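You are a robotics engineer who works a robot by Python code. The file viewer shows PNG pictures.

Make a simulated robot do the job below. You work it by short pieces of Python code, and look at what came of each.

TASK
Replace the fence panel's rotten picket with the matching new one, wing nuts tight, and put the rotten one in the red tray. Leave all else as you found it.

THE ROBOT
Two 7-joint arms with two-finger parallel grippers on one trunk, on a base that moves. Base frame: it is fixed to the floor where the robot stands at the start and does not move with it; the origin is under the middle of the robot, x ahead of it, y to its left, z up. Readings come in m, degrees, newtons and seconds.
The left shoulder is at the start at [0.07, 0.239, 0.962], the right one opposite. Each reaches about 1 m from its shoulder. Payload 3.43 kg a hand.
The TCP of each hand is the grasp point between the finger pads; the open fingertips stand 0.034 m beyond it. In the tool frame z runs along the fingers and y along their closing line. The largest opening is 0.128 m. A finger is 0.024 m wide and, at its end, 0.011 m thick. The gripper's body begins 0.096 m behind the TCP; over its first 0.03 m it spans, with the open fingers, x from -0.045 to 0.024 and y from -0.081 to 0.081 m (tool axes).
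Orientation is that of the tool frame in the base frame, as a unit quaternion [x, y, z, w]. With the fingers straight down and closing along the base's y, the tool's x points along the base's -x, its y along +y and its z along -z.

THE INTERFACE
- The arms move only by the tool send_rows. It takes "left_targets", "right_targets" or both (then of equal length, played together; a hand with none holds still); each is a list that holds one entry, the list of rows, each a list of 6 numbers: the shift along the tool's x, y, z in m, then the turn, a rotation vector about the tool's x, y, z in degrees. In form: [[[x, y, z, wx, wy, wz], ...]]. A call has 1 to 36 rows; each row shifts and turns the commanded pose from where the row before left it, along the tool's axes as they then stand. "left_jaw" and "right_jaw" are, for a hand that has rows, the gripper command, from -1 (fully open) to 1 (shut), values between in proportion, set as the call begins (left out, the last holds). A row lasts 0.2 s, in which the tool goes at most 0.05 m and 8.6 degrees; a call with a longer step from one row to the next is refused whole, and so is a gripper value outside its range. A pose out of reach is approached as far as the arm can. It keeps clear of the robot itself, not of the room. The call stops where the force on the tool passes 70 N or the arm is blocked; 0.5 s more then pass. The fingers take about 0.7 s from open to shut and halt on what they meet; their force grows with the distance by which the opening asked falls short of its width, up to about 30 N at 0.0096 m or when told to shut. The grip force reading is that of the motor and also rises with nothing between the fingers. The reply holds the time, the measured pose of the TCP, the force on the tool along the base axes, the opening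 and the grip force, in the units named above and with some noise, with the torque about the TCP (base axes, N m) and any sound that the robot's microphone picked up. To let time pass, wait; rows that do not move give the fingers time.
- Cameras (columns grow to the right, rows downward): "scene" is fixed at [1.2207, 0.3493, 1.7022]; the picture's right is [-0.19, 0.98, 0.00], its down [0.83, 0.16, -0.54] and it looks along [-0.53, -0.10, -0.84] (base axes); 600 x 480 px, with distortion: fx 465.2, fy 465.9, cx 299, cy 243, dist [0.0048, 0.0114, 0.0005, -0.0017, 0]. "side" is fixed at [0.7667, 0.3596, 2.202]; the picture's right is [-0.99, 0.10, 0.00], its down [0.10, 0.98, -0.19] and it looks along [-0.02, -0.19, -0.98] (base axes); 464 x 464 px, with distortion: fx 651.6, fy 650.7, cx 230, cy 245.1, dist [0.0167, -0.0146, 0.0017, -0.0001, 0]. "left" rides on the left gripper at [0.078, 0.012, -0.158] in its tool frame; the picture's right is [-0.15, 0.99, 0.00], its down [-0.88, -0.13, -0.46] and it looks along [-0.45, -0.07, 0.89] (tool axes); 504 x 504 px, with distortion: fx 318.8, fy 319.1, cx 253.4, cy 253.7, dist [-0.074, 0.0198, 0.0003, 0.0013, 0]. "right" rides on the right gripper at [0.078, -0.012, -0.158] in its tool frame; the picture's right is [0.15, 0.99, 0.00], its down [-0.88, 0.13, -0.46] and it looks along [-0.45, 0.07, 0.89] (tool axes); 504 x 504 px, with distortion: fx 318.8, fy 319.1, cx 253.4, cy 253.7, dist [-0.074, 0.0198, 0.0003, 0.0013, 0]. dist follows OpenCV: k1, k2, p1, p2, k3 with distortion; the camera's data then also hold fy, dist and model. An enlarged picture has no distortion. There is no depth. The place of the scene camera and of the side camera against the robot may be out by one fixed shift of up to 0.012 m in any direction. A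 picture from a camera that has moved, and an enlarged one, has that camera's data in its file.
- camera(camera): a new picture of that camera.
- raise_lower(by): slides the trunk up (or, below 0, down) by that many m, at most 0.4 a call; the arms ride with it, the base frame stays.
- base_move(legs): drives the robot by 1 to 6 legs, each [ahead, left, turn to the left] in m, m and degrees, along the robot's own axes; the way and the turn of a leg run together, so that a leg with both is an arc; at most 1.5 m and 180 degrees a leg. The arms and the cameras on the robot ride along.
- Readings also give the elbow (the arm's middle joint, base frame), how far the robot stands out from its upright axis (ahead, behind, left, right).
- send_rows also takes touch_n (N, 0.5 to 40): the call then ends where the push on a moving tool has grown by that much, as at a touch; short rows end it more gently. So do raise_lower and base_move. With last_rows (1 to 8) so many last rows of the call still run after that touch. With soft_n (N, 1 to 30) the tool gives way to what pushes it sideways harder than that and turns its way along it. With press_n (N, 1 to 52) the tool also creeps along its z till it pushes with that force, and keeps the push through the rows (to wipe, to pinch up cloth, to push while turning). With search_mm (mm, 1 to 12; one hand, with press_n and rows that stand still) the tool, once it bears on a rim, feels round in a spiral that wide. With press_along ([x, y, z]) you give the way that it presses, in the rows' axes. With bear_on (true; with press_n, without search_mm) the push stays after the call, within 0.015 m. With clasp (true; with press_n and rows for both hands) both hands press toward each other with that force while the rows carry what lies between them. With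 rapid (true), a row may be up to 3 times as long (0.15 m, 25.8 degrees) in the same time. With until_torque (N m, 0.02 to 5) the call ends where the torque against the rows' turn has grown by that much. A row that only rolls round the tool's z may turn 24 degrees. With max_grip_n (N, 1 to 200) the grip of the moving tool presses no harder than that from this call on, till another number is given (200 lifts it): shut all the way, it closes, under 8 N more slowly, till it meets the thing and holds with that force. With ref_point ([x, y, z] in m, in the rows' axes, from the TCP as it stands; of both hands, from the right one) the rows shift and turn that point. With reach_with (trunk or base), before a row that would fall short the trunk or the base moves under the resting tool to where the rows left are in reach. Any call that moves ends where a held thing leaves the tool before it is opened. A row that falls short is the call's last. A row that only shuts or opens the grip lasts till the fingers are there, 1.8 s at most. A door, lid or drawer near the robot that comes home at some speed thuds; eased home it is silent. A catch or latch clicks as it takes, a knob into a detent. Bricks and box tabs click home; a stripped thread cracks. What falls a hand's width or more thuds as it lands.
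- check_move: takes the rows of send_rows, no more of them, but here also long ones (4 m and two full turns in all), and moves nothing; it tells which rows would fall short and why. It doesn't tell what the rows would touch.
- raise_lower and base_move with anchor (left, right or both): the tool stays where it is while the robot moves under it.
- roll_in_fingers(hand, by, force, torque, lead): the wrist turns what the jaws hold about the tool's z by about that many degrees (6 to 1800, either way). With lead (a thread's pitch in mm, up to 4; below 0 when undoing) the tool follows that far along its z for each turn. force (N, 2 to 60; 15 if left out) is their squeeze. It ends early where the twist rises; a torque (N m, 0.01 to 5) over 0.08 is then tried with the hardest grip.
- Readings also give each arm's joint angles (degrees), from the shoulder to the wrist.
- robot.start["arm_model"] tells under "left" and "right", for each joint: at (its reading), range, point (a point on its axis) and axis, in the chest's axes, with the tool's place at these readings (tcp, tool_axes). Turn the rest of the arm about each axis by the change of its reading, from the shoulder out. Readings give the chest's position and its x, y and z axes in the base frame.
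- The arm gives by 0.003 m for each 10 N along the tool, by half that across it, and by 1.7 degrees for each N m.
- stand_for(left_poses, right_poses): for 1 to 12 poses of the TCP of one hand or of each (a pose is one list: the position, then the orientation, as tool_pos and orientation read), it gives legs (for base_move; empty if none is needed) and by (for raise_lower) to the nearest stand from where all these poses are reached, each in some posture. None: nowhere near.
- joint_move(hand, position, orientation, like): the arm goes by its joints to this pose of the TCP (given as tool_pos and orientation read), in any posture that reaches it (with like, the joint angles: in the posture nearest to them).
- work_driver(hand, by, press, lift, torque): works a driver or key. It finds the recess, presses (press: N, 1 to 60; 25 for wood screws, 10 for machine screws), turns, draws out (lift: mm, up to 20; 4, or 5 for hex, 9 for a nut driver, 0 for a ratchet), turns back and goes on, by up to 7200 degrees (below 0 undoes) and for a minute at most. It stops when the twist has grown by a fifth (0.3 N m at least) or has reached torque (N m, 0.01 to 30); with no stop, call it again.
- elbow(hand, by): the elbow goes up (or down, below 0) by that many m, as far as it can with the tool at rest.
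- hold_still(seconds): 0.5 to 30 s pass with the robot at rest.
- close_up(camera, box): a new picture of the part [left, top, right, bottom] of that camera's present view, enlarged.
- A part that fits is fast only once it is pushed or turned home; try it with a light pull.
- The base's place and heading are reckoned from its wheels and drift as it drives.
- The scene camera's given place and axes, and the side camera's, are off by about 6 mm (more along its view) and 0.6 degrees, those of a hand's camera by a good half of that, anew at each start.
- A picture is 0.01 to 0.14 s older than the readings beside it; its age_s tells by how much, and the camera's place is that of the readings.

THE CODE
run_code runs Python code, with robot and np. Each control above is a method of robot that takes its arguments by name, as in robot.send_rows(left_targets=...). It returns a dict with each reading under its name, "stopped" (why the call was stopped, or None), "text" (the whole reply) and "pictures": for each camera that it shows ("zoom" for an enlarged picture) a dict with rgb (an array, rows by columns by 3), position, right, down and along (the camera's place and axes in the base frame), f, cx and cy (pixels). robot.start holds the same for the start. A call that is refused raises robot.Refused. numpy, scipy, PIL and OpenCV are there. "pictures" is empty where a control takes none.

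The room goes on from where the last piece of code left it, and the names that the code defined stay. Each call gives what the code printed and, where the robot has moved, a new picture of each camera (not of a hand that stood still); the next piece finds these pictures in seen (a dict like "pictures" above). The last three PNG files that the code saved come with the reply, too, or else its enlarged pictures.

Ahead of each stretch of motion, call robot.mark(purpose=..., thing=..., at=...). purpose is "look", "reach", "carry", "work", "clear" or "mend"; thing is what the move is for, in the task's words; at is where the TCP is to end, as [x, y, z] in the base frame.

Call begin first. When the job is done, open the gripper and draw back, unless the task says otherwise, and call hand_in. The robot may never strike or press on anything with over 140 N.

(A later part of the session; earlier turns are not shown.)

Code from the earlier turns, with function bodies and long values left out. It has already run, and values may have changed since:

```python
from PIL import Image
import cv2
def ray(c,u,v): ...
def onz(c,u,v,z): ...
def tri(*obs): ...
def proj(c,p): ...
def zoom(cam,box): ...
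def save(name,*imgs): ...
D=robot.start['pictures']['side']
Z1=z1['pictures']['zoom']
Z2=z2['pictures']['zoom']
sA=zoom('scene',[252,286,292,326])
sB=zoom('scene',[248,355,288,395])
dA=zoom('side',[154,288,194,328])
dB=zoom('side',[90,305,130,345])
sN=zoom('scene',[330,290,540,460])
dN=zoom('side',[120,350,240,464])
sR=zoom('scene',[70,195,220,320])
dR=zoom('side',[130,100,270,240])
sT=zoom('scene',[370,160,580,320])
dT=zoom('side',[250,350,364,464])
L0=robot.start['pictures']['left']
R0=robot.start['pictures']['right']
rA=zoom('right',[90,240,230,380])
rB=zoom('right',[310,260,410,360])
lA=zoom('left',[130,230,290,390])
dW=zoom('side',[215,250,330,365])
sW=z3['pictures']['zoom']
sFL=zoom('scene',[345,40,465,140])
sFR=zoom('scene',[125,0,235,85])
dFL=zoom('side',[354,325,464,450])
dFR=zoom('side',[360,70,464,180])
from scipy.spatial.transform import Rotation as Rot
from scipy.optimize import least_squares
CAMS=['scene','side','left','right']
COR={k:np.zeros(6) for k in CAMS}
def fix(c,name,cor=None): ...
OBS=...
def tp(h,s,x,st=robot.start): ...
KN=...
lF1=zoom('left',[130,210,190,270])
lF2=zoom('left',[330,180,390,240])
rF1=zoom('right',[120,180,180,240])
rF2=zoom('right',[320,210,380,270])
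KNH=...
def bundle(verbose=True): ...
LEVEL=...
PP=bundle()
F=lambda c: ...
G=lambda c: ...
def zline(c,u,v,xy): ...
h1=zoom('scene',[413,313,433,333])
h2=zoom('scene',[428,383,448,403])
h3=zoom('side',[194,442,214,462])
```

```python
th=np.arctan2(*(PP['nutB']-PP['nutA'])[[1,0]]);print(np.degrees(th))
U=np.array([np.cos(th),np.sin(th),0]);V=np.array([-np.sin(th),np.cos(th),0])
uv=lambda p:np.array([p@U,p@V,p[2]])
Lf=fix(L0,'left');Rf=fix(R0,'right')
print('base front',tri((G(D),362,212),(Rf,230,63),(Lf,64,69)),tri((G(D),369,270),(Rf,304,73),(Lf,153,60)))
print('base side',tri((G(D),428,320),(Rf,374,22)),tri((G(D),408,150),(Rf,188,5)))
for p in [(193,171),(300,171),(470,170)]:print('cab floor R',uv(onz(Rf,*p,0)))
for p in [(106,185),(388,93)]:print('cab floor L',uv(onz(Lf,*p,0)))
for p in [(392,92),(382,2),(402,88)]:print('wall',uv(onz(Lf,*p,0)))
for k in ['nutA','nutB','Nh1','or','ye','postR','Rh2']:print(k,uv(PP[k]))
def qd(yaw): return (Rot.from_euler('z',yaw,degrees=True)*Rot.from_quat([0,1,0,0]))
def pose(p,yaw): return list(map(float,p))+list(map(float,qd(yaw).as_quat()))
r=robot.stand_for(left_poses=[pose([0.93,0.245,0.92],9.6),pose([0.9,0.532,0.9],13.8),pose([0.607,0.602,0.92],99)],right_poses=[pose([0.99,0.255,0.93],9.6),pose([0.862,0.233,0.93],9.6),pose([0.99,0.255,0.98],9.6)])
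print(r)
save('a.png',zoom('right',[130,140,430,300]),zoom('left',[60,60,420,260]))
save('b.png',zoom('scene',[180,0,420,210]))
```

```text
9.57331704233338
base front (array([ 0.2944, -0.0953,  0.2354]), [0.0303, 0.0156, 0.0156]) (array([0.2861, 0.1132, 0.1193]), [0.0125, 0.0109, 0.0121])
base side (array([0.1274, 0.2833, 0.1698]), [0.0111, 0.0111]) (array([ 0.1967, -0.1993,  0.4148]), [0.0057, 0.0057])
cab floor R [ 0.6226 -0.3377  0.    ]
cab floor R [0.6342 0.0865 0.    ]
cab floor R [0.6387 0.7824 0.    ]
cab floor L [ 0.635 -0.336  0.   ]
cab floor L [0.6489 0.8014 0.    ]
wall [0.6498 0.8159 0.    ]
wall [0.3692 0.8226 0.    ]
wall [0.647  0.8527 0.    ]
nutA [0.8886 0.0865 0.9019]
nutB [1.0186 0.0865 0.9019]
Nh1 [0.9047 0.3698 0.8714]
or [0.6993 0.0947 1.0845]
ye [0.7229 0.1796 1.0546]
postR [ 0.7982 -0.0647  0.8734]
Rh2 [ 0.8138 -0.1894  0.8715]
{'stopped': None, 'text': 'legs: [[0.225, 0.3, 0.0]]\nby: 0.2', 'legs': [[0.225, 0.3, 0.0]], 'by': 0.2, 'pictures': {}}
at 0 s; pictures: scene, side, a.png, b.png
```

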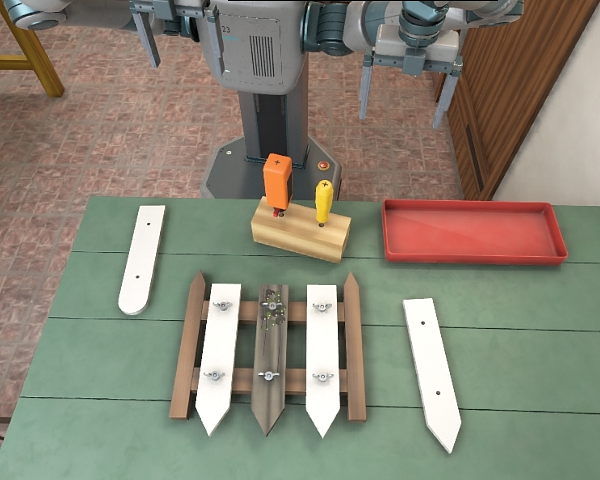

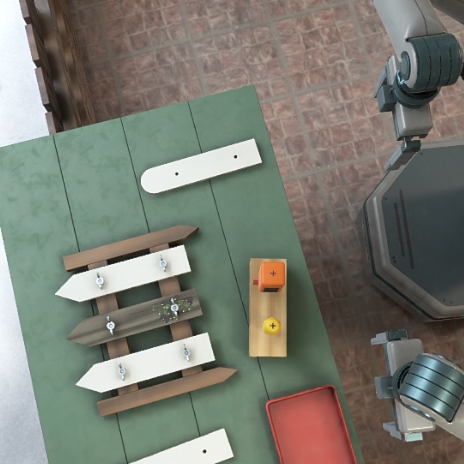

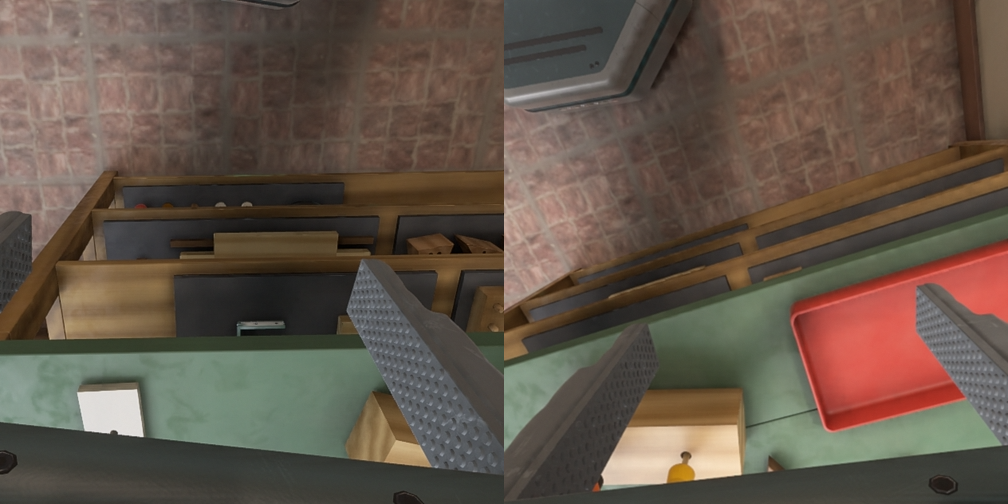

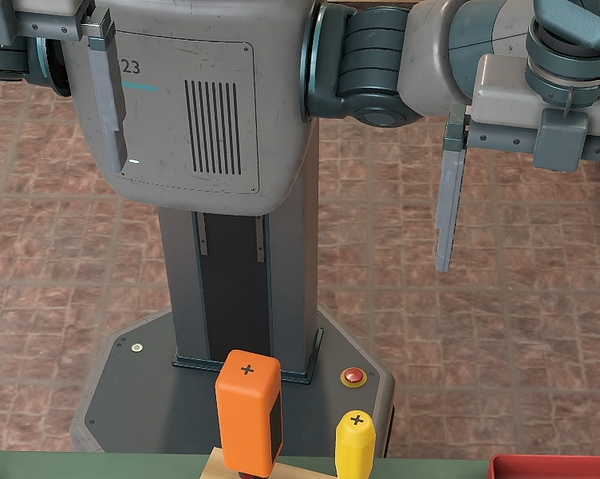

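```python
AM=robot.start['arm_model']
def fk(h,q):
    m=AM[h];R=np.eye(3);t=np.zeros(3);pts=[]
    for i in range(7):
        a=np.array(m['axis'][i]);a=a/np.linalg.norm(a);p=np.array(m['point'][i])
        pts.append(R@p+t)
        Ri=Rot.from_rotvec(a*np.radians(q[i]-m['at'][i])).as_matrix()
        t=R@(p-Ri@p)+t;R=R@Ri
    return R@np.array(m['tcp'])+t,R@np.array(m['tool_axes']).T,pts
def ik(h,p,yaw,q0,stand):
    bx,by,hd,zc=stand;Rb=Rot.from_euler('z',hd,degrees=True)
    pl=Rb.inv().apply(np.array(p)-[bx,by,zc]);Rl=(Rb.inv()*qd(yaw))
    lo,hi=np.array(AM[h]['range']).T
    def f(q):
        t,R,_=fk(h,q);return np.r_[(t-pl)*1000,(Rot.from_matrix(R)*Rl.inv()).as_rotvec()*300,(q-q0)*0.01]
    o=least_squares(f,np.clip(q0,lo+.5,hi-.5),bounds=(lo,hi));t,R,pts=fk(h,o.x)
    return o.x,np.linalg.norm(o.fun[:6]),Rb.apply(pts[3])+[bx,by,zc]
for (u_,v_,hd,zc) in [(0.275,0.07,16,1.21),(0.28,0.09,17,1.16)]:
    b=U*u_+V*v_;st=(b[0],b[1],hd,zc);print(st)
    q=np.array(robot.start['right_joint angles'])
    for p,y in [([0.9,0.2,1.1],50),([0.99,0.255,0.929],99),([0.99,0.255,0.929],9),([0.99,0.255,0.929],-81),(U*.96-V*.14+[0,0,.897],-81),([0.862,0.233,0.929],-81),(U*.85-V*.2+[0,0,1.0],-81)]:
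        q,e,el=ik('right',p,y,q,st);print('R',y,q.round(0),round(e,1),uv(el).round(2))
    q=np.array(robot.start['left_joint angles'])
    for p,y in [([0.926,0.244,0.912],9.6),([0.926,0.244,1.0],9.6),([0.607,0.602,0.9],99),([0.894,0.53,0.897],13.8)]:
        q,e,el=ik('left',p,y,q,st);print('L',y,q.round(0),round(e,1),uv(el).round(2))
```

```text
(np.float64(0.2595285705538036), np.float64(0.11476027651717916), 16, 1.21)
R 50 [  98.   23.  -83.   87.  -83.  101. -149.] 0.0 [ 0.78 -0.25  1.27]
R 99 [ 109.   10. -133.   92.  -90.   48. -172.] 122.3 [ 0.78 -0.17  1.33]
R 9 [ 102.    6. -127.   60.  -60.   67. -130.] 0.0 [ 0.79 -0.14  1.28]
R -81 [ 107.    1. -143.   60.  -42.   60.  -47.] 0.0 [ 0.78 -0.1   1.31]
R -81 [ 114.   28. -147.   88.  -60.   49.  -45.] 0.0 [ 0.75 -0.31  1.34]
R -81 [ 117.    6. -141.   93.  -55.   47.  -23.] 0.0 [ 0.76 -0.14  1.38]
R -81 [ 132.   44. -147.  113.  -70.   58.  -35.] 0.0 [ 0.65 -0.42  1.4 ]
L 9.6 [  96.    0. -112.   65.  105.  -72.   55.] 0.0 [0.74 0.33 1.24]
L 9.6 [ 102.    1. -109.   66.  109.  -78.   54.] 0.0 [0.74 0.34 1.29]
L 99 [ 101.   67. -117.  123.   85.  -73.  139.] 0.0 [0.46 0.72 1.24]
L 13.8 [  91.   29. -106.   71.   96.  -76.   39.] 0.0 [0.68 0.54 1.21]
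(np.float64(0.26113274763201944), np.float64(0.13531329614694954), 17, 1.16)
R 50 [ 100.   26.  -79.   87.  -81.  106. -149.] 0.0 [ 0.79 -0.25  1.24]
R 99 [ 111.   17. -127.   97.  -90.   56. -172.] 126.2 [ 0.78 -0.19  1.3 ]
R 9 [ 106.   12. -123.   66.  -62.   71. -128.] 0.0 [ 0.79 -0.15  1.26]
R -81 [ 112.    6. -140.   66.  -45.   63.  -45.] 0.0 [ 0.78 -0.11  1.3 ]
R -81 [ 120.   33. -147.   92.  -60.   54.  -46.] 0.0 [ 0.74 -0.31  1.32]
R -81 [ 122.   11. -140.   97.  -54.   50.  -23.] 0.0 [ 0.75 -0.15  1.37]
R -81 [ 139.   49. -147.  113.  -67.   66.  -39.] 0.0 [ 0.63 -0.42  1.36]
L 9.6 [ 100.   -3. -111.   64.  109.  -76.   55.] 0.0 [0.74 0.34 1.22]
L 9.6 [ 106.   -2. -107.   63.  113.  -82.   54.] 0.0 [0.73 0.34 1.27]
L 99 [ 108.   64. -118.  126.   90.  -76.  142.] 0.0 [0.47 0.73 1.22]
L 13.8 [  96.   27. -106.   73.   99.  -79.   41.] 0.0 [0.69 0.55 1.19]
at 0 s; pictures: none, as the robot has not moved
```

```python
robot.mark(purpose='reach',thing='wing nuts of the rotten picket',at=[0.70,0.18,1.32])
r=robot.raise_lower(by=0.21);print(r['stopped'],r['right_tool_pos'],r['left_tool_pos'])
r=robot.base_move(legs=[[0.28,0.05,16]]);print(r['text']);ST=r
```

```text
None [0.4421, -0.0297, 1.318] [0.5076, 0.4142, 1.3109]
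clock: 5.8
left_tool_pos: [0.6388, 0.6252, 1.309]
left_orientation: [-0.139, 0.99, -0.001, -0.001]
left_force: [-0.1, 0.1, -0.9]
left_moment: [0.01, 0.03, 0.02]
left_grip_width: 0.1279
left_grasp_force: 0.0
left_joint angles: [143.0, 53.4, -108.9, 87.8, 120.6, -115.4, 36.2]
left_elbow: [0.3469, 0.6979, 1.3884]
right_tool_pos: [0.6989, 0.1798, 1.3176]
right_orientation: [-0.139, 0.99, -0.002, -0.001]
right_force: [0.5, -0.4, -1.1]
right_moment: [0.0, 0.04, -0.03]
right_grip_width: 0.1281
right_grasp_force: 0.0
right_joint angles: [120.5, 16.0, -67.0, 94.7, -54.7, 115.1, -87.0]
right_elbow: [0.7642, -0.1129, 1.3946]
trunk travel left (down, up): [-0.652, 0.288]
robot x, y, heading: [0.2639, 0.0855, 16.0]
stands out: [0.568, 0.299, 0.648, 0.402]
chest position: [0.2702, 0.0886, 1.1723]
chest axes: [[0.9613, 0.2756, -0.0045], [-0.2756, 0.9613, -0.0017], [0.0038, 0.0029, 1.0]]
at 6 s; pictures: scene, right, left, side
```

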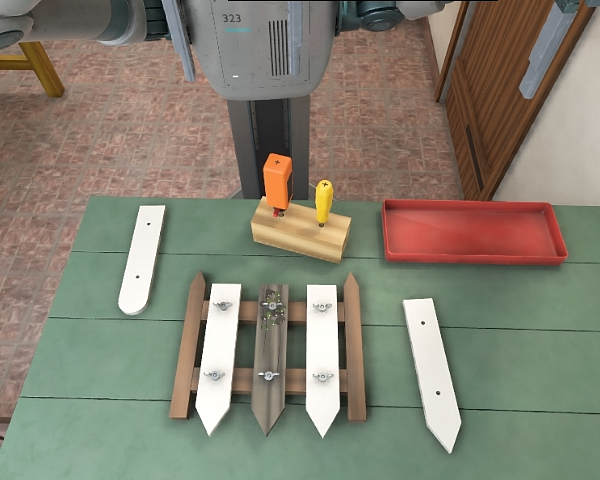

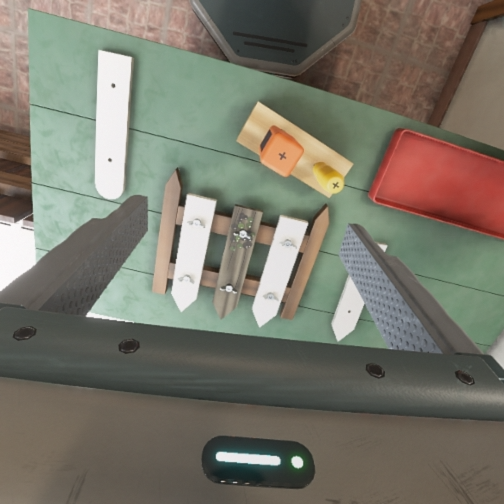

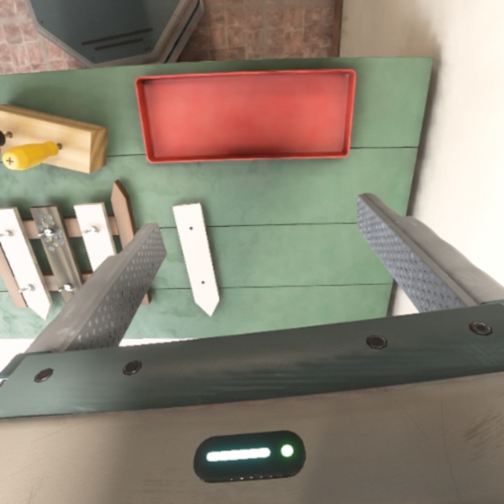

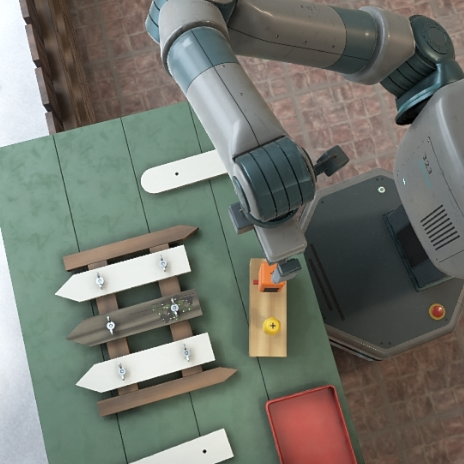

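```python
def sheet(cam,pts,half=12,name='a.png',cols=4,sz=252):
    c0=fix(robot.camera(camera=cam)['pictures'][cam],cam);tiles=[];out={}
    H,W=c0['rgb'].shape[:2]
    for k,p in pts.items():
        u,v=proj(c0,p);u=np.clip(u,half,W-half);v=np.clip(v,half,H-half)
        z=zoom(cam,[u-half,v-half,u+half,v+half]);s=sz/z['rgb'].shape[0]
        im=cv2.resize(z['rgb'],None,fx=s,fy=s,interpolation=cv2.INTER_AREA)
        z2=dict(z);z2['f']=z['f']*s;z2['cx']=(z['cx']+.5)*s-.5;z2['cy']=(z['cy']+.5)*s-.5
        i=len(tiles);z2['cx']+=im.shape[1]*(i%cols);z2['cy']+=sz*(i//cols);z2['orig']=z;out[k]=z2
        cv2.putText(im,k,(3,14),0,0.5,(255,0,255),1);tiles.append(im)
        print(k,proj(fix(z2,cam),p).round(1),end='; ')
    while len(tiles)%cols:tiles.append(tiles[0]*0)
    Image.fromarray(np.vstack([np.hstack(tiles[i:i+cols]) for i in range(0,len(tiles),cols)])).save(name);print()
    return out
PP['Nh2']=onz(F(h2),302.5,238.5,0.8714)
shR=sheet('right',{k:PP[k] for k in ['nutA','nutB','w1A','w1B','w2A','w2B','Rh1','Rh2','Nh2','or','ye','Rc1']},half=10,name='a.png')
shL=sheet('left',{k:PP[k] for k in ['nutA','nutB','w1A','w1B','w2A','Nh1','Nh2','ye','Nc1','Nc2','B2','w2c2']},half=10,name='b.png')
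```

```text
nutA [125.3 124.1]; nutB [374.8 124.6]; w1A [627.2 125.7]; w1B [881.9 122.5]; w2A [128.7 374.6]; w2B [376.9 375.8]; Rh1 [628.2 378.8]; Rh2 [881.3 375.3]; Nh2 [124.6 631.1]; or [380.3 626.6]; ye [626.7 633.2]; Rc1 [882.8 633.2]; 
nutA [124.8 123.1]; nutB [381. 128.]; w1A [585.3 128.6]; w1B [883.2 126.5]; w2A [128.7 379.5]; Nh1 [378.7 377.8]; Nh2 [628.3 377.3]; ye [860.3 379.6]; Nc1 [127.8 631.9]; Nc2 [377.9 631.3]; B2 [630.6 629.6]; w2c2 [880.1 633.3];
at 6 s; pictures: a.png, b.png
```

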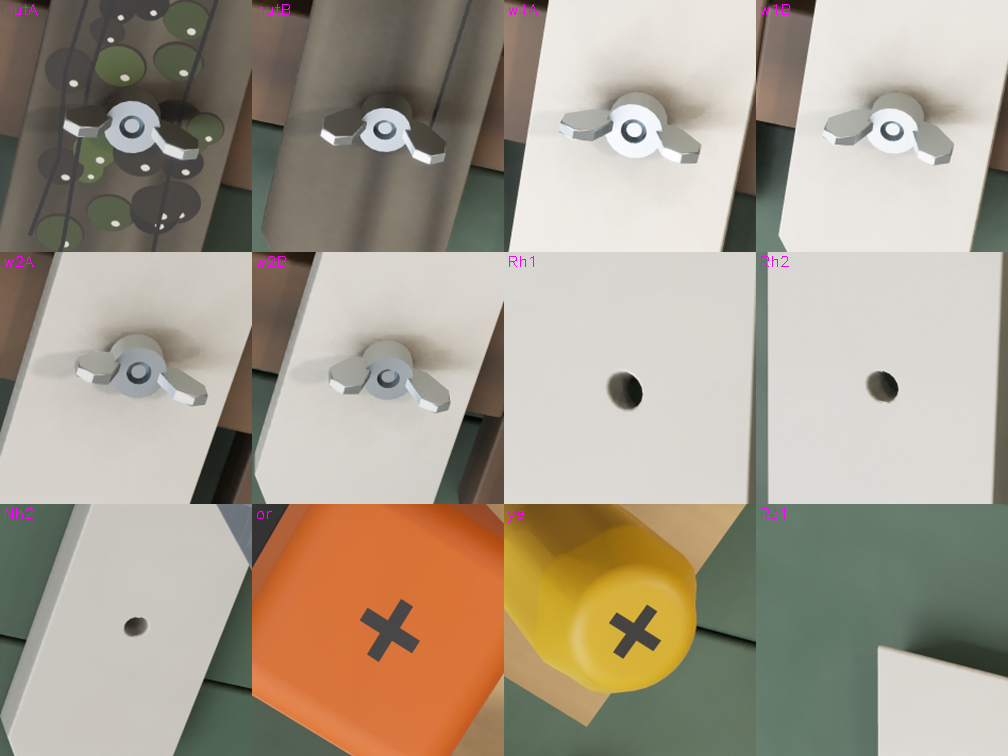

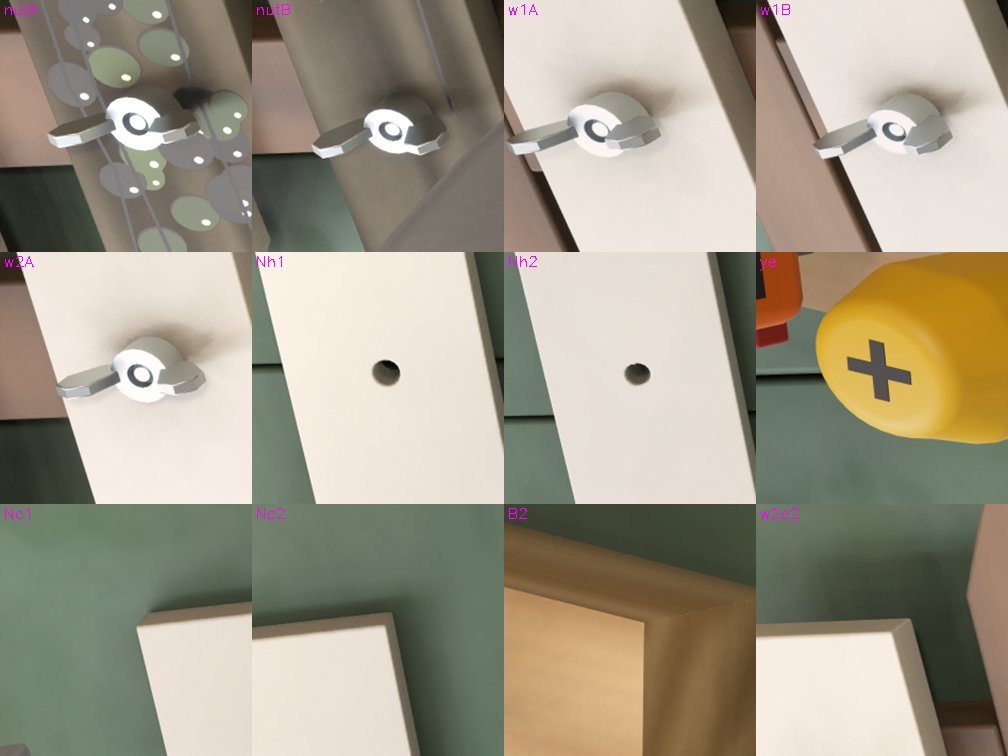

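```python
for i in range(3):
    c=robot.camera(camera='right');print(c.keys(),c['pictures']['right']['position'],c['pictures']['right']['along'])
from scipy.spatial.transform import Slerp
from scipy.interpolate import PchipInterpolator
def yawof(q):
    x=Rot.from_quat(q).apply([-1,0,0]);return np.degrees(np.arctan2(x[1],x[0]))
CUR={h:[np.array(ST[h+'_tool_pos']),16.0] for h in('left','right')}
def path(h,wps,step=0.035,dyaw=8.0,n=None,ease=True):
    P=np.array([np.r_[CUR[h][0],CUR[h][1]]]+[np.r_[p,y] for p,y in wps])
    d=np.maximum(np.linalg.norm(np.diff(P[:,:3],axis=0),axis=1)/step,np.abs(np.diff(P[:,3]))/dyaw)+1e-6
    s=np.r_[0,np.cumsum(d)];f=PchipInterpolator(s,P)
    n=n or max(1,int(np.ceil(s[-1])))
    while True:
        t=np.linspace(0,1,n+1)
        if ease:t=t-0.04*np.sin(2*np.pi*t)
        Q=f(t*s[-1]);dq=np.diff(Q,axis=0)
        if np.linalg.norm(dq[:,:3],axis=1).max()<0.049 and np.abs(dq[:,3]).max()<(8.55 if dyaw<8.6 else 25):break
        n+=1
    rows=[list(map(float,qd(Q[i,3]).inv().apply(dq[i,:3])))+[0.,0.,float(-dq[i,3])] for i in range(n)]
    return rows,Q
def brief(r,h):
    print(h[0],'t',r['clock'],'stop',r['stopped'],'p',r[h+'_tool_pos'],'yaw %.1f'%yawof(r[h+'_orientation']),'F',r[h+'_force'],'M',r[h+'_moment'],'w',r[h+'_grip_width'],r[h+'_grasp_force'],[l for l in r['text'].split('\n') if 'sound' in l or 'hear' in l])
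JW=lambda w:float(np.clip(1-2*w/0.128,-1,1))
def go(h,wps,w=None,pre=0,post=0,step=0.035,dyaw=8.0,n=None,ease=True,quiet=False,**kw):
    global ST
    rows,Q=path(h,wps,step,dyaw,n,ease) if wps else ([],np.array([np.r_[CUR[h][0],CUR[h][1]]]))
    rows=[[0.]*6]*pre+rows+[[0.]*6]*post
    a={h+'_targets':[rows]}
    if w is not None:a[h+'_jaw']=JW(w)
    if dyaw>8.6:kw['rapid']=True
    r=robot.send_rows(**a,**kw);ST=r
    if r['stopped']:
        y=yawof(r[h+'_orientation']);cand=[y+360*k for k in(-1,0,1)];mid=(Q[0,3]+Q[-1,3])/2
        CUR[h]=[np.array(r[h+'_tool_pos']),min(cand,key=lambda a:abs(a-mid))]
    else:CUR[h]=[Q[-1,:3].copy(),float(Q[-1,3])]
    if not quiet:brief(r,h)
    return r
YP=float(np.degrees(th));Zv=np.array([0,0,1.])
B0=np.r_[PP['nutB'][:2]+[0.0005,0.0015],0]
rows,Q=path('right',[(B0-U*0.05+Zv*1.17,-85),(B0+Zv*0.965,YP-180)])
print(len(rows));print(robot.check_move(right_targets=[rows])['text'])
```

```text
dict_keys(['stopped', 'text', 'taken', 'pictures']) [0.6274 0.1477 1.4772] [ 0.4137  0.1854 -0.8913]
dict_keys(['stopped', 'text', 'taken', 'pictures']) [0.6274 0.1477 1.4772] [ 0.4137  0.1854 -0.8913]
dict_keys(['stopped', 'text', 'taken', 'pictures']) [0.6274 0.1477 1.4772] [ 0.4137  0.1854 -0.8913]
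28
every row is in reach
at 6 s; pictures: scene, side
```

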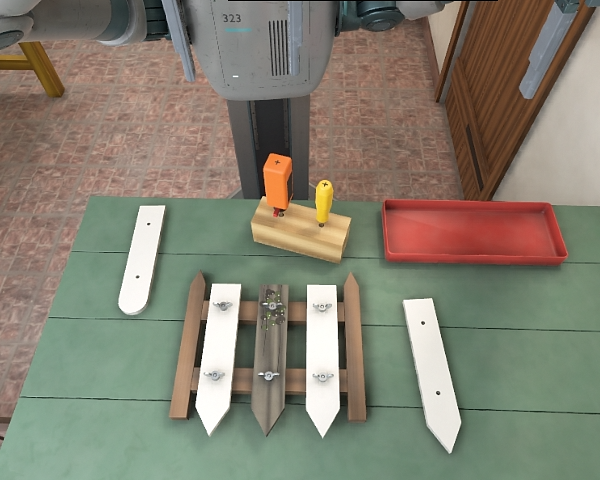

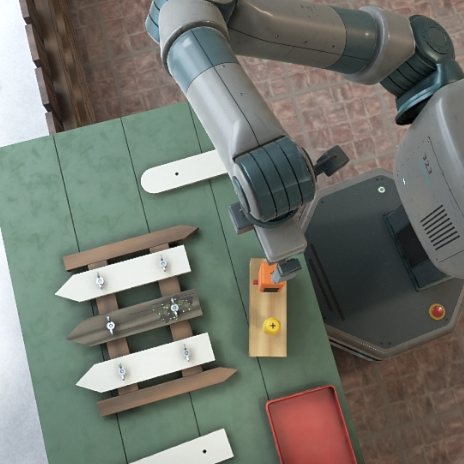

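```python
Y0=YP-270;Y1=YP-90
wp=[(B0-U*0.045+Zv*1.17,-140),(B0+Zv*0.962,Y0)]
rows,Q=path('right',wp,dyaw=8.3,ease=False)
t=robot.check_move(right_targets=[rows])['text'];print(len(rows),t)
if t.startswith('every'):
    robot.mark(purpose='reach',thing='far wing nut',at=list(B0+Zv*0.9295))
    r=go('right',wp,w=0.046,dyaw=8.3,ease=False);print(r['text'])
    sh1=sheet('right',{k:PP[k] for k in ['nutB','w1B','w2B']},half=40,name='a.png',cols=3,sz=504)
```

```text
34 every row is in reach
r t 13.8 stop None p [0.9884, 0.2544, 0.9624] yaw 99.5 F [0.4, 0.0, -0.1] M [0.01, 0.0, -0.05] w 0.0462 0.1 []
clock: 13.8
left_tool_pos: [0.6388, 0.6233, 1.3104]
left_orientation: [-0.139, 0.99, -0.001, 0.0]
left_force: [0.2, 0.6, -0.9]
left_moment: [0.02, -0.01, -0.04]
left_grip_width: 0.1279
left_grasp_force: 0.1
left_joint angles: [143.1, 53.5, -108.9, 87.9, 120.6, -115.4, 36.2]
left_elbow: [0.3451, 0.6967, 1.3923]
right_tool_pos: [0.9884, 0.2544, 0.9624]
right_orientation: [0.763, -0.646, 0.003, 0.001]
right_force: [0.4, 0.0, -0.1]
right_moment: [0.01, 0.0, -0.05]
right_grip_width: 0.0462
right_grasp_force: 0.1
right_joint angles: [108.4, 4.0, -126.6, 59.6, -55.1, 71.7, 140.3]
right_elbow: [0.7958, -0.0157, 1.2895]
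right joints allow a turn about the tool's z of: [40.0, -310.0]
trunk travel left (down, up): [-0.652, 0.288]
robot x, y, heading: [0.2638, 0.0855, 16.0]
stands out: [0.81, 0.299, 0.648, 0.329]
chest position: [0.2701, 0.0885, 1.1723]
chest axes: [[0.9613, 0.2755, -0.0043], [-0.2755, 0.9613, -0.0016], [0.0037, 0.0027, 1.0]]
nutB [254.3 252.9]; w1B [752.8 254.7]; w2B [1263.6  249.3];
at 14 s; pictures: scene, right, side, a.png
```

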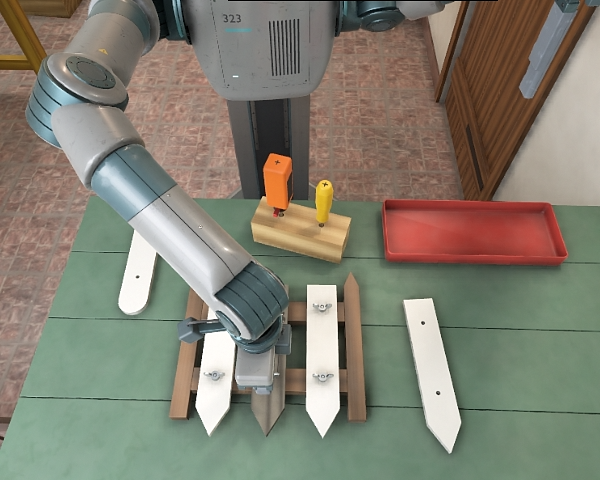

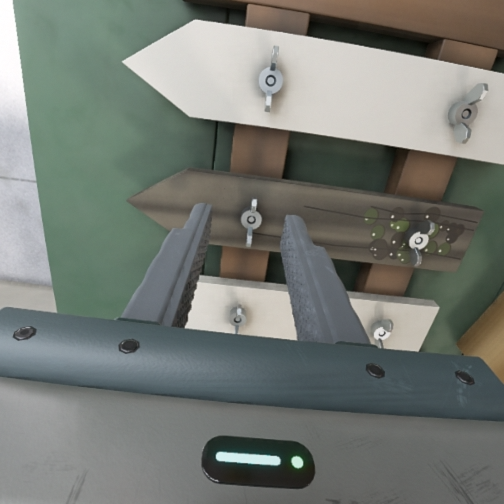

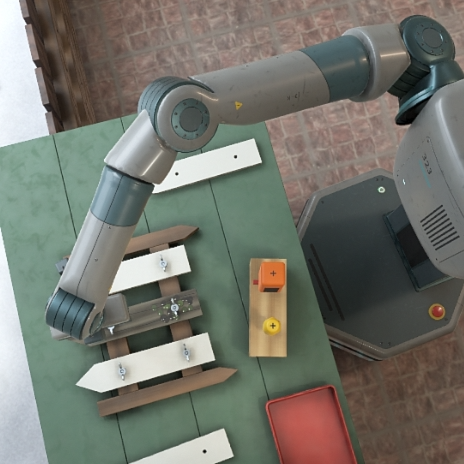

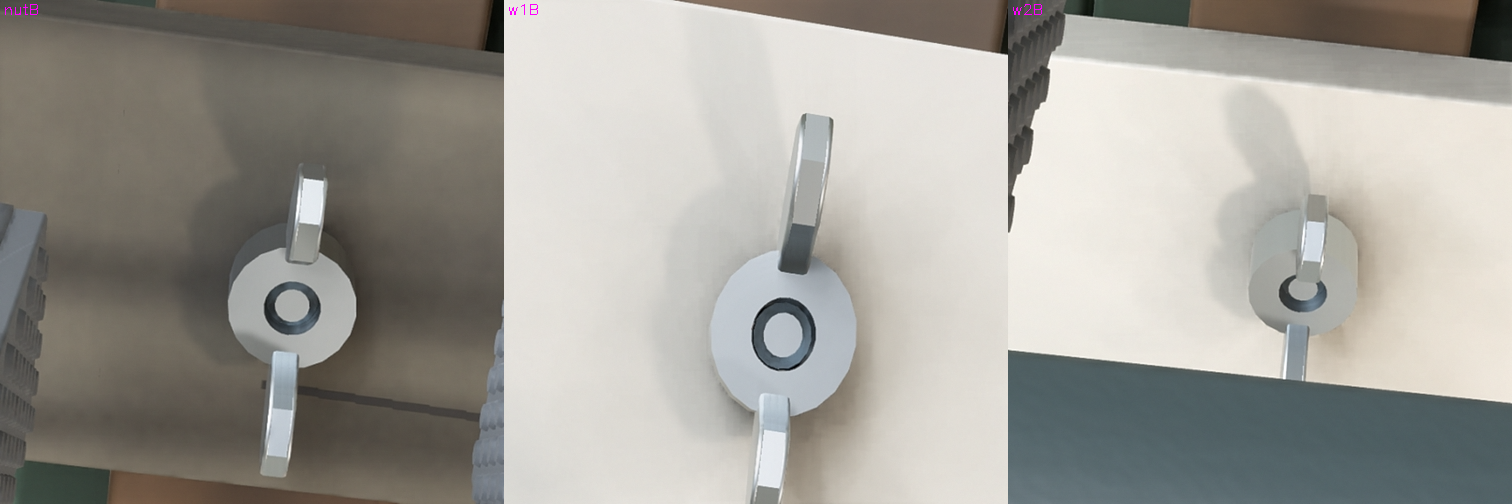

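```python
ST1=ST
pts={k:PP[k]+[-.005,.006,0] for k in ['nutA','w1A','w2A','tip','w1tip','c1','c2','w2c1']}
for s in(-1,1):
    for x in(-1,1):pts['f%d%d'%(s,x)]=tp('right',s,x*.012,ST)
sh2=sheet('right',pts,half=14,name='a.png')
c=seen['right'];R=Rot.from_quat(ST['right_orientation']);print(R.inv().apply(c['position']-ST['right_tool_pos']),R.inv().apply([c['right'],c['down'],c['along']]))
for h,c in(('right',R0),('left',L0)):
    R=Rot.from_quat(robot.start[h+'_orientation']);print(R.inv().apply(c['position']-robot.start[h+'_tool_pos']),R.inv().apply([c['right'],c['down'],c['along']]))
```

```text
nutA [122.8 128.6]; w1A [375.1 125.8]; w2A [632.2 122.9]; tip [881.8 125.6]; w1tip [122.9 376. ]; c1 [374.  377.5]; c2 [627.7 378.1]; w2c1 [882.6 375.1]; f-1-1 [124.  628.3]; f-11 [377.9 630.6]; f1-1 [628.1 627.7]; f11 [878.3 630.1]; 
[ 0.0773 -0.011  -0.1577] [[ 0.1483  0.989   0.0003]
 [-0.879   0.1319 -0.4582]
 [-0.4532  0.0675  0.8889]]
[ 0.0783 -0.0116 -0.1573] [[ 0.1463  0.9893 -0.0016]
 [-0.8803  0.1294 -0.4565]
 [-0.4514  0.0682  0.8898]]
[ 0.0787  0.0103 -0.1592] [[-0.1473  0.9891  0.0015]
 [-0.8806 -0.1304 -0.4556]
 [-0.4504 -0.0683  0.8902]]
at 14 s; pictures: a.png
```

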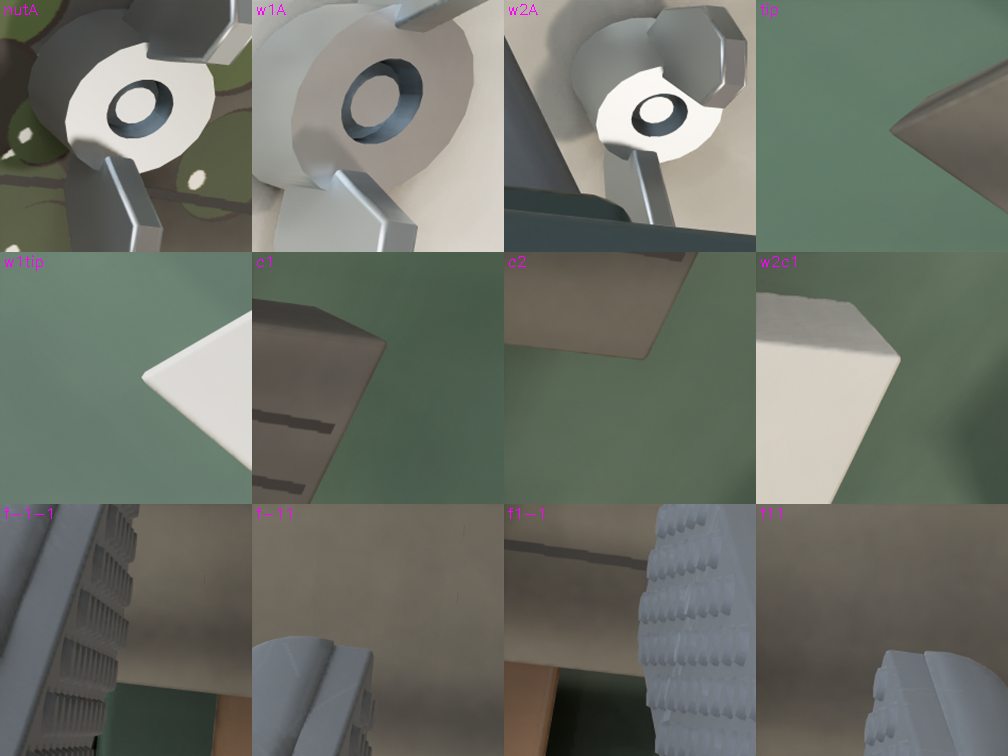

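```python
def nom(h):
    s=1 if h=='right' else -1
    r=np.array([0.1473*s,0.9891,0]);r/=np.linalg.norm(r);a=np.array([-0.4517,0.0673*s,0.8896]);a-=r*(a@r);a/=np.linalg.norm(a)
    return np.array([r,np.cross(a,r),a]).T,np.array([0.078,-0.0116*s,-0.158])
def toolof(c,h):
    Mn,tn=nom(h);M=np.array([c['right'],c['down'],c['along']]).T;R=Rot.from_matrix(M@Mn.T)
    return np.array(c['position'])-R.apply(tn),R
def intool(c,h,cor=None):
    Mn,tn=nom(h);d=dict(c);d['position']=tn;d['right'],d['down'],d['along']=Mn.T
    return fix(d,h,cor)
FT=[('left',lF1,311,372,[-.012,-.064,.034]),('left',lF1,236,107,[.012,-.064,.034]),('left',lF2,226,412,[-.012,.064,.034]),('left',lF2,227,127,[.012,.064,.034]),
('right',rF1,239,428,[-.012,-.064,.034]),('right',rF1,235,142,[.012,-.064,.034]),('right',rF2,154,379,[-.012,.064,.034]),('right',rF2,232,112,[.012,.064,.034]),
('right',sh2['f-11'],374,651,[.012,-.0231,.034]),('right',sh2['f11'],886,651,[.012,.0231,.034])]
O2={k:[(n,c,u,v,{'left':'L0','right':'R0'}.get(n)) for n,c,u,v in o] for k,o in OBS.items()}
O2['Nh2']=[('scene',h2,302.5,238.5,None)];O2['Nh1']=[('scene',h1,298.5,238,None),('side',h3,241,223.5,None)]
del O2['postL'],O2['postR'];LEVEL=LEVEL[:4];LEVEL[2].append('Nh2')
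def add(cam,sh,view,d):
    for k,(u,v) in d.items():O2.setdefault(k,[]).append((cam,sh[k],u,v,view))
add('right',shR,'R1',dict(nutA=(132,126),nutB=(384.5,129),w1A=(633.5,129.5),w1B=(890,129),w2A=(138,371.5),w2B=(388,377),Rh1=(625,390),Rh2=(882,387),Nh2=(135.5,626.5),ye=(635,631),Rc1=(878,647),**{'or':(389.5,630)}))
add('left',shL,'L1',dict(nutA=(136.5,123),nutB=(392,130),w1A=(599,129),w1B=(896,130),w2A=(142,374),Nh1=(386,372.5),Nh2=(637,374),ye=(879,370),Nc1=(137,627),Nc2=(386,625),B2=(644,623),w2c2=(892,632)))
add('right',sh1,'R2',dict(nutB=(292,305),w1B=(783,334.5),w2B=(1303,288)))
add('right',sh2,'R2',dict(nutA=(136,105),w1A=(375,101),w2A=(656.5,109),tip=(890,131),w1tip=(141,378),c1=(387,343),c2=(647,360),w2c1=(901,359)))
VIEWS={'L0':0,'R0':0,'R1':1,'L1':1,'R2':1}
VE={};DR=np.zeros(3);PIV=np.array([0.9,0.25,0.9])
def v2w(view,ve,dr,c,h):
    # rigid map from reading frame to the fit's world
    p,_=toolof(c,h);R1=Rot.from_rotvec(ve[3:]).as_matrix();t1=p-R1@p+ve[:3]
    if VIEWS[view]:
        R2=Rot.from_rotvec([0,0,dr[2]]).as_matrix();t2=PIV-R2@PIV+[dr[0],dr[1],0]
        return R2@R1,R2@t1+t2
    return R1,t1
def bundle2(verbose=False):
    global DR
    names=list(O2);vs=list(VIEWS);vc={}
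    ob=[]
    for i,k in enumerate(names):
        for n,c,u,v,w in O2[k]:
            ob.append((i,w or n,(u-c['cx'])/c['f'],(v-c['cy'])/c['f']));vc[w or n]=(n,c)
    def res(x,ret=False):
        cor={k:x[6*i:6*i+6] for i,k in enumerate(CAMS)};dr=x[24:27];ve={k:x[27+6*i:33+6*i] for i,k in enumerate(vs)};P=x[27+6*len(vs):].reshape(-1,3)
        C={};T={}
        for w,(n,c) in vc.items():
            cc=fix(c,n,cor[n]);M=np.array([cc['right'],cc['down'],cc['along']]).T;o=cc['position']
            if w in ve:
                R,t=T[w]=v2w(w,ve[w],dr,c,n);M=R@M;o=R@o+t
            C[w]=(M,o)
        r=[];rep={}
        for i,w,a,b in ob:
            M,o=C[w];q=(P[i]-o)@M;e=q[:2]-q[2]*np.array([a,b]);r+=list(e/(0.0004 if names[i][:3] in('nut','w1A','w1B','w2A','w2B','Nh1','Nh2') else 0.0007));rep.setdefault(w,[]).append((names[i],(e*1000).round(1).tolist()))
        for n,c,u,v,p in FT:
            cc=intool(c,n,cor[n]);e=(proj(cc,p)-[u,v])*0.2/c['f'];r+=list(e/0.0004);rep.setdefault('FT',[]).append((n,(e*1000).round(1).tolist()))
        for n,c,u,v,p in KN:
            M,o=C[n];q=(p-o)@M;e=q[:2]-q[2]*np.array([(u-c['cx'])/c['f'],(v-c['cy'])/c['f']]);r+=list(e/0.003)
        for k in CAMS:
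            s=(0.009,0.01) if k in('scene','side') else (0.003,0.005)
            r+=list(cor[k][:3]/s[0])+list(cor[k][3:]/s[1])
        for k in vs:r+=list(ve[k][:3]/0.001)+list(ve[k][3:]/0.002)
        r+=list(dr/[.006,.006,.006])
        PP=dict(zip(names,P))
        for g in LEVEL:
            zs=np.array([PP[k][2] for k in g]);r+=list((zs-zs.mean())/0.0003)
        return (cor,dr,ve,PP,rep,T) if ret else np.array(r)
    x0=np.r_[np.concatenate([COR[k] for k in CAMS]),DR,np.concatenate([VE.get(k,np.zeros(6)) for k in vs]),np.array([PP[k] for k in names]).ravel()]
    o=least_squares(res,x0,loss='soft_l1',f_scale=2,x_scale=0.003)
    cor,DR,ve,P,rep,T=res(o.x,True);COR.update(cor);VE.update(ve);PP.update(P)
    for k in CAMS:print(k,(cor[k][:3]*1000).round(1),np.degrees(cor[k][3:]).round(2))
    print('drift',DR)
    for k in vs:print(k,(ve[k][:3]*1000).round(1),np.degrees(ve[k][3:]).round(2))
    if verbose:
        for k in verbose:print(k,rep[k])
    return T
T=bundle2(['R1','L1','R2','FT'])
rd=lambda p,w:T[w][0].T@(p-T[w][1])
for k in ['nutA','nutB','c1','Nh1','Nh2']:print(k,PP[k],rd(PP[k],'R2'))
p,R=toolof(seen['right'],'right');print(p,R.as_matrix(),R.inv().apply(rd(PP['nutB'],'R2')-p))
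```

```text
scene [ 5.   6.4 15.1] [ 0.48 -0.14  0.27]
side [-0.6  5.3  8.6] [-0.33  0.23  0.  ]
left [-3.2  0.6  0.6] [-0.01  0.1  -0.16]
right [2.6 0.6 1. ] [0.27 0.33 0.46]
drift [ 0.0025 -0.0029 -0.0077]
L0 [ 0.1  0.2 -0. ] [ 0.01 -0.    0.02]
R0 [ 0.2 -0.3  0.5] [-0.02 -0.04  0.  ]
R1 [-0.6  0.  -0.9] [0.05 0.07 0.02]
L1 [-0.   0.3  0.3] [0.01 0.01 0.02]
R2 [ 0.7 -0.4  0.5] [-0.05 -0.02 -0.05]
R1 [('nutA', [-0.1, -0.0]), ('nutB', [0.0, -0.1]), ('w1A', [-0.0, 0.1]), ('w1B', [0.4, 0.1]), ('w2A', [-0.2, 0.1]), ('w2B', [-0.1, -0.1]), ('Rh1', [0.1, 0.0]), ('Rh2', [0.2, -0.1]), ('Rc1', [0.1, -0.3]), ('or', [-0.1, -0.2]), ('ye', [-0.0, -0.2]), ('Nh2', [0.0, 0.1])]
L1 [('nutA', [0.2, -0.1]), ('nutB', [0.0, -0.1]), ('w1A', [0.1, 0.2]), ('w1B', [-0.2, -0.1]), ('w2A', [-0.3, 0.3]), ('w2c2', [-0.1, -0.3]), ('Nh1', [0.3, -0.0]), ('Nc1', [-0.1, -0.0]), ('Nc2', [-0.1, -0.0]), ('B2', [-0.0, 0.0]), ('ye', [-0.1, 0.1]), ('Nh2', [0.1, -0.0])]
R2 [('nutA', [0.0, 0.2]), ('nutB', [-0.1, 0.1]), ('tip', [0.3, -0.1]), ('c1', [-0.0, 0.6]), ('c2', [-0.2, -0.3]), ('w1A', [0.2, -0.1]), ('w1B', [0.1, -0.3]), ('w2A', [-0.2, -0.0]), ('w2B', [0.0, 0.0]), ('w1tip', [-0.5, 0.3]), ('w2c1', [0.1, -0.2])]
FT [('left', [0.3, 0.1]), ('left', [-0.2, -0.2]), ('left', [-0.1, 0.2]), ('left', [-0.1, -0.2]), ('right', [-0.0, 0.2]), ('right', [0.1, -0.1]), ('right', [-0.1, 0.3]), ('right', [0.0, 0.0]), ('right', [0.6, -0.1]), ('right', [-0.4, -0.2])]
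nutA [0.8594 0.2331 0.9014] [0.8563 0.236  0.9009]
nutB [0.9871 0.2549 0.9015] [0.9839 0.2589 0.9009]
c1 [0.8147 0.1981 0.8925] [0.8119 0.2007 0.8919]
Nh1 [0.8279 0.514  0.8713] [0.8224 0.5167 0.871 ]
Nh2 [0.9539 0.545  0.8713] [0.9481 0.5487 0.871 ]
[0.9876 0.2552 0.9622] [[ 0.1659 -0.9861  0.0032]
 [-0.9861 -0.1659 -0.0037]
 [ 0.0042 -0.0025 -1.    ]] [-0.0046  0.0032  0.0613]
at 14 s; pictures: none, as the robot has not moved
```

```python
def sync(h):
    c=robot.camera(camera=h)['pictures'][h];p,R=toolof(c,h);y=yawof(R.as_quat());y+=360*round((CUR[h][1]-y)/360)
    CUR[h]=[p,float(y)];return p,R,c
def level_rows(h,rows,R):
    e=np.degrees((R.inv()*qd(yawof(R.as_quat()))).as_rotvec());rows[0][3]+=float(e[0]);rows[0][4]+=float(e[1]);return rows
NB=rd(PP['nutB'],'R2');NA=rd(PP['nutA'],'R2')
p,R,c=sync('right')
rows,Q=path('right',[(np.r_[NB[:2],0.945],Y0+.3),(np.r_[NB[:2],0.9285],Y0+.3)],step=0.008)
r=robot.send_rows(right_targets=[level_rows('right',rows,R)],touch_n=5);brief(r,'right');ST=r
p,R,c=sync('right');print(p,R.as_matrix()[:,2],CUR)
NBOX=[205,185,295,275]
z=zoom('right',NBOX);save('a.png',z);zB0=z
print(proj(fix(z,'right'),NB),proj(intool(z,'right'),[0,0,p[2]-NB[2]]))
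```

```text
r t 15.6 stop None p [0.9841, 0.256, 0.9285] yaw 100.1 F [0.8, 0.1, 0.5] M [0.02, 0.0, -0.01] w 0.0462 0.1 []
[0.9828 0.2564 0.9281] [-0.0008  0.0001 -1.    ] {'left': [array([0.6388, 0.6252, 1.309 ]), 16.0], 'right': [array([0.9828, 0.2564, 0.9281]), -260.00182121526524]}
[221.1374 276.5364] [236.9321 259.7063]
at 16 s; pictures: scene, right, side, a.png
```

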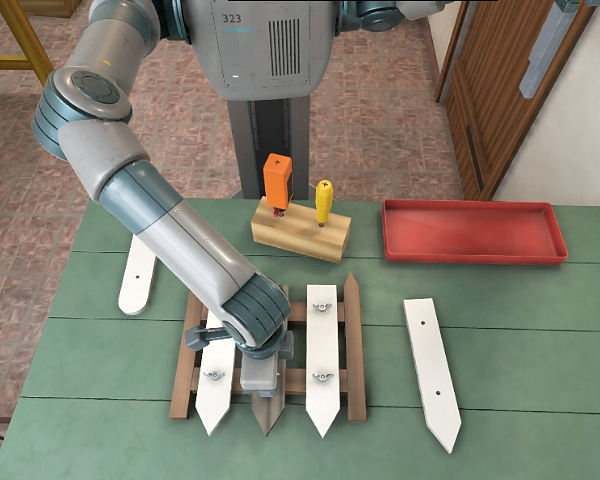

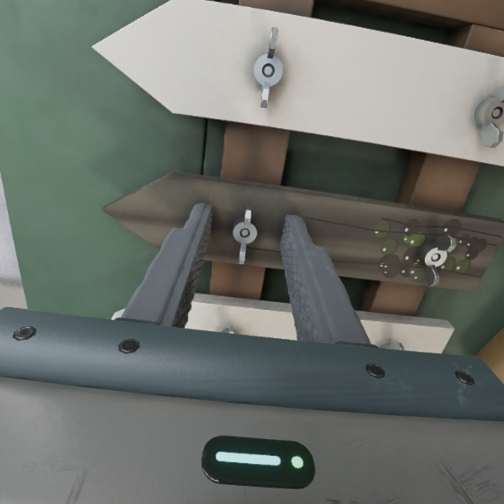

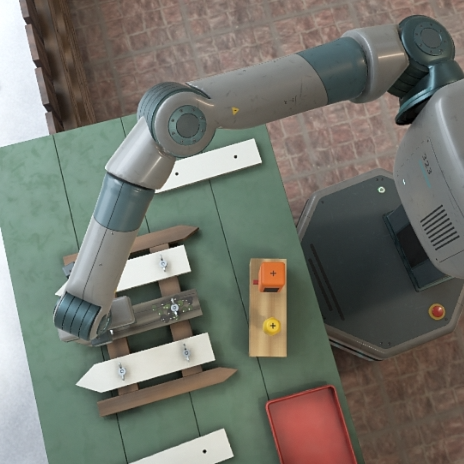

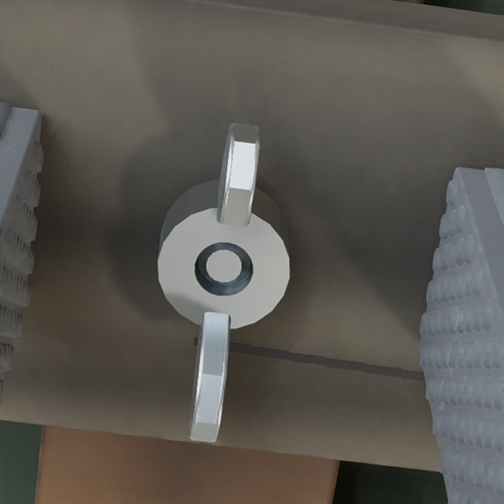

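```python
def find_stud(h,u,v,dist,half=16,dbg=None):
    u0=np.clip(u,half,504-half);v0=np.clip(v,half,504-half)
    z=zoom(h,[u0-half,v0-half,u0+half,v0+half]);g=cv2.GaussianBlur(cv2.cvtColor(z['rgb'],cv2.COLOR_RGB2GRAY),(0,0),1.5)
    r0=0.002*z['f']/dist;found=[]
    for t in range(50,235,6):
        cs,_=cv2.findContours((g>t).astype(np.uint8),cv2.RETR_LIST,cv2.CHAIN_APPROX_NONE)
        for k in cs:
            A=cv2.contourArea(k)
            if len(k)<20 or not 0.55<A/(np.pi*r0**2)<1.4:continue
            (x,y),(a,b),an=cv2.fitEllipse(k)
            if not(0<x<503 and 0<y<503):continue
            if abs(A/(np.pi*a*b/4)-1)<0.012 and min(a,b)/max(a,b)>0.6 and g[int(y),int(x)]>t:found.append((x,y))
    if dbg is not None:dbg.append(z['rgb'])
    if len(found)<2:return None
    return (z,*np.median(found,axis=0))
def locate(h,names,show=True,off=np.zeros(3)):
    # pose of the tool in the fit's world, from studs in the hand's picture
    c=robot.camera(camera=h)['pictures'][h];p,R=toolof(c,h);Rw,tw=T['R2'];pw=Rw@p+tw;RW=Rot.from_matrix(Rw)*R
    ct=intool(c,h);ob=[]
    for k in names:
        q=RW.inv().apply(PP[k]+off-pw);u,v=proj(ct,q)
        if not(3<u<501 and 3<v<501):continue
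        f=find_stud(h,u,v,(q-ct['position'])@ct['along'])
        if f:ob.append((k,intool(f[0],h),f[1],f[2]))
    def res(x):
        Rr=Rot.from_rotvec(x[3:])*RW;r=[]
        for k,z,u,v in ob:r+=list((proj(z,Rr.inv().apply(PP[k]-pw-x[:3]))-[u,v])*0.2/z['f']/0.00015)
        return np.r_[r,x[:3]/0.003,x[3:]/[0.002,0.002,0.004]]
    o=least_squares(res,np.zeros(6),x_scale=0.001,loss='soft_l1',f_scale=2);x=o.x
    P,Rr=pw+x[:3],Rot.from_rotvec(x[3:])*RW
    if show:print([k for k,*_ in ob],'shift',(x[:3]*1000).round(1),'rot',np.degrees(x[3:]).round(2),'res',np.abs(o.fun[:-6]).max().round(1) if ob else None,'axis',Rr.apply([0,0,1]),'yaw %.2f'%yawof(Rr.as_quat()))
    return P,Rr
P,Rr=locate('right',['nutA','nutB','w1A','w1B'])
print(P,PP['nutB'],Rr.inv().apply(PP['nutB']-P))
```

```text
['nutA', 'nutB', 'w1A', 'w1B'] shift [0.1 0.6 1.7] rot [ 0.05 -0.01 -0.  ] res 0.5 axis [-0.0003  0.0002 -1.    ] yaw 99.51
[0.9862 0.253  0.9303] [0.9871 0.2549 0.9015] [-0.0017 -0.0012  0.0289]
at 16 s; pictures: 099_zoom.png, 100_zoom.png, 101_zoom.png
```

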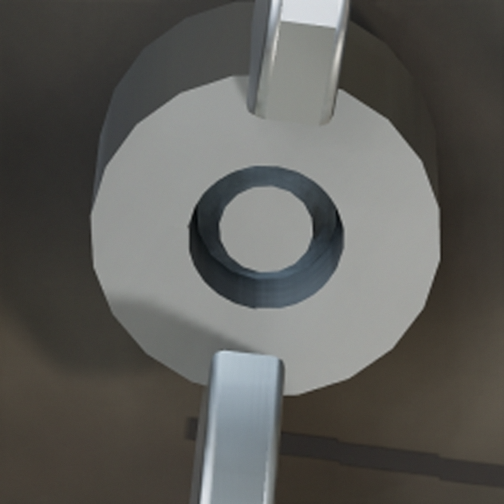

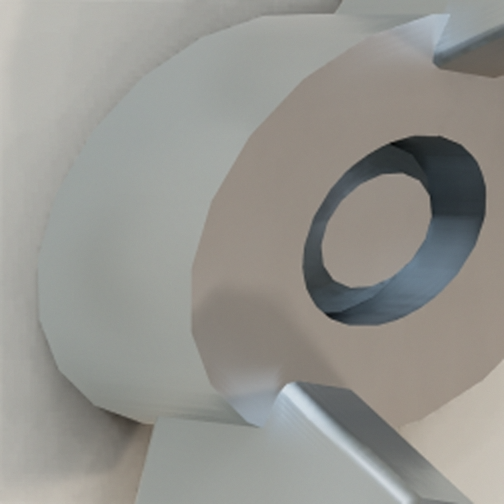

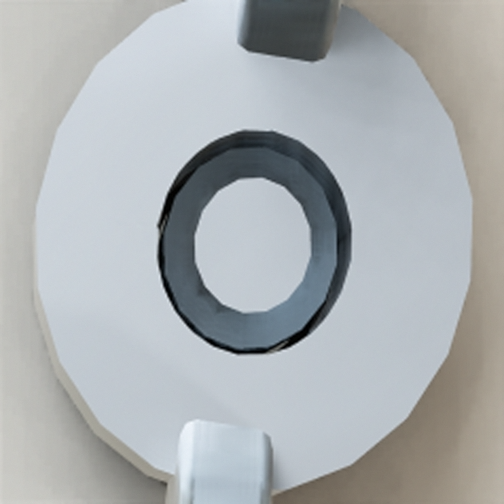

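```python
def setcur(h,P,Rr):
    y=yawof(Rr.as_quat());y+=360*round((CUR[h][1]-y)/360);CUR[h]=[P.copy(),float(y)]
setcur('right',P,Rr)
ZG=0.9285
r=go('right',[(np.r_[PP['nutB'][:2],ZG],Y0)],w=0.024)
P,Rr=locate('right',['nutA','nutB','w1A','w1B']);e=Rr.inv().apply(PP['nutB']-P);print(P,e)
if np.abs(e[:2]).max()<0.0006:
    r=go('right',[],w=0,pre=2)
    P,Rr=locate('right',['nutA','nutB','w1A','w1B']);e=Rr.inv().apply(PP['nutB']-P);print(P,e)
save('a.png',zoom('right',NBOX))
```

```text
r t 16.4 stop None p [0.9846, 0.259, 0.9281] yaw 100.0 F [-0.6, -1.4, 3.3] M [-0.06, -0.03, -0.05] w 0.0238 0.0 []
['nutA', 'nutB', 'w1A', 'w1B'] shift [0.  1.5 0.5] rot [ 0.08 -0.03  0.01] res 0.7 axis [-0.0009 -0.0033 -1.    ] yaw 99.40
[0.987  0.2543 0.9297] [-0.0006 -0.0003  0.0283]
at 16 s; pictures: scene, right, side, a.png
```

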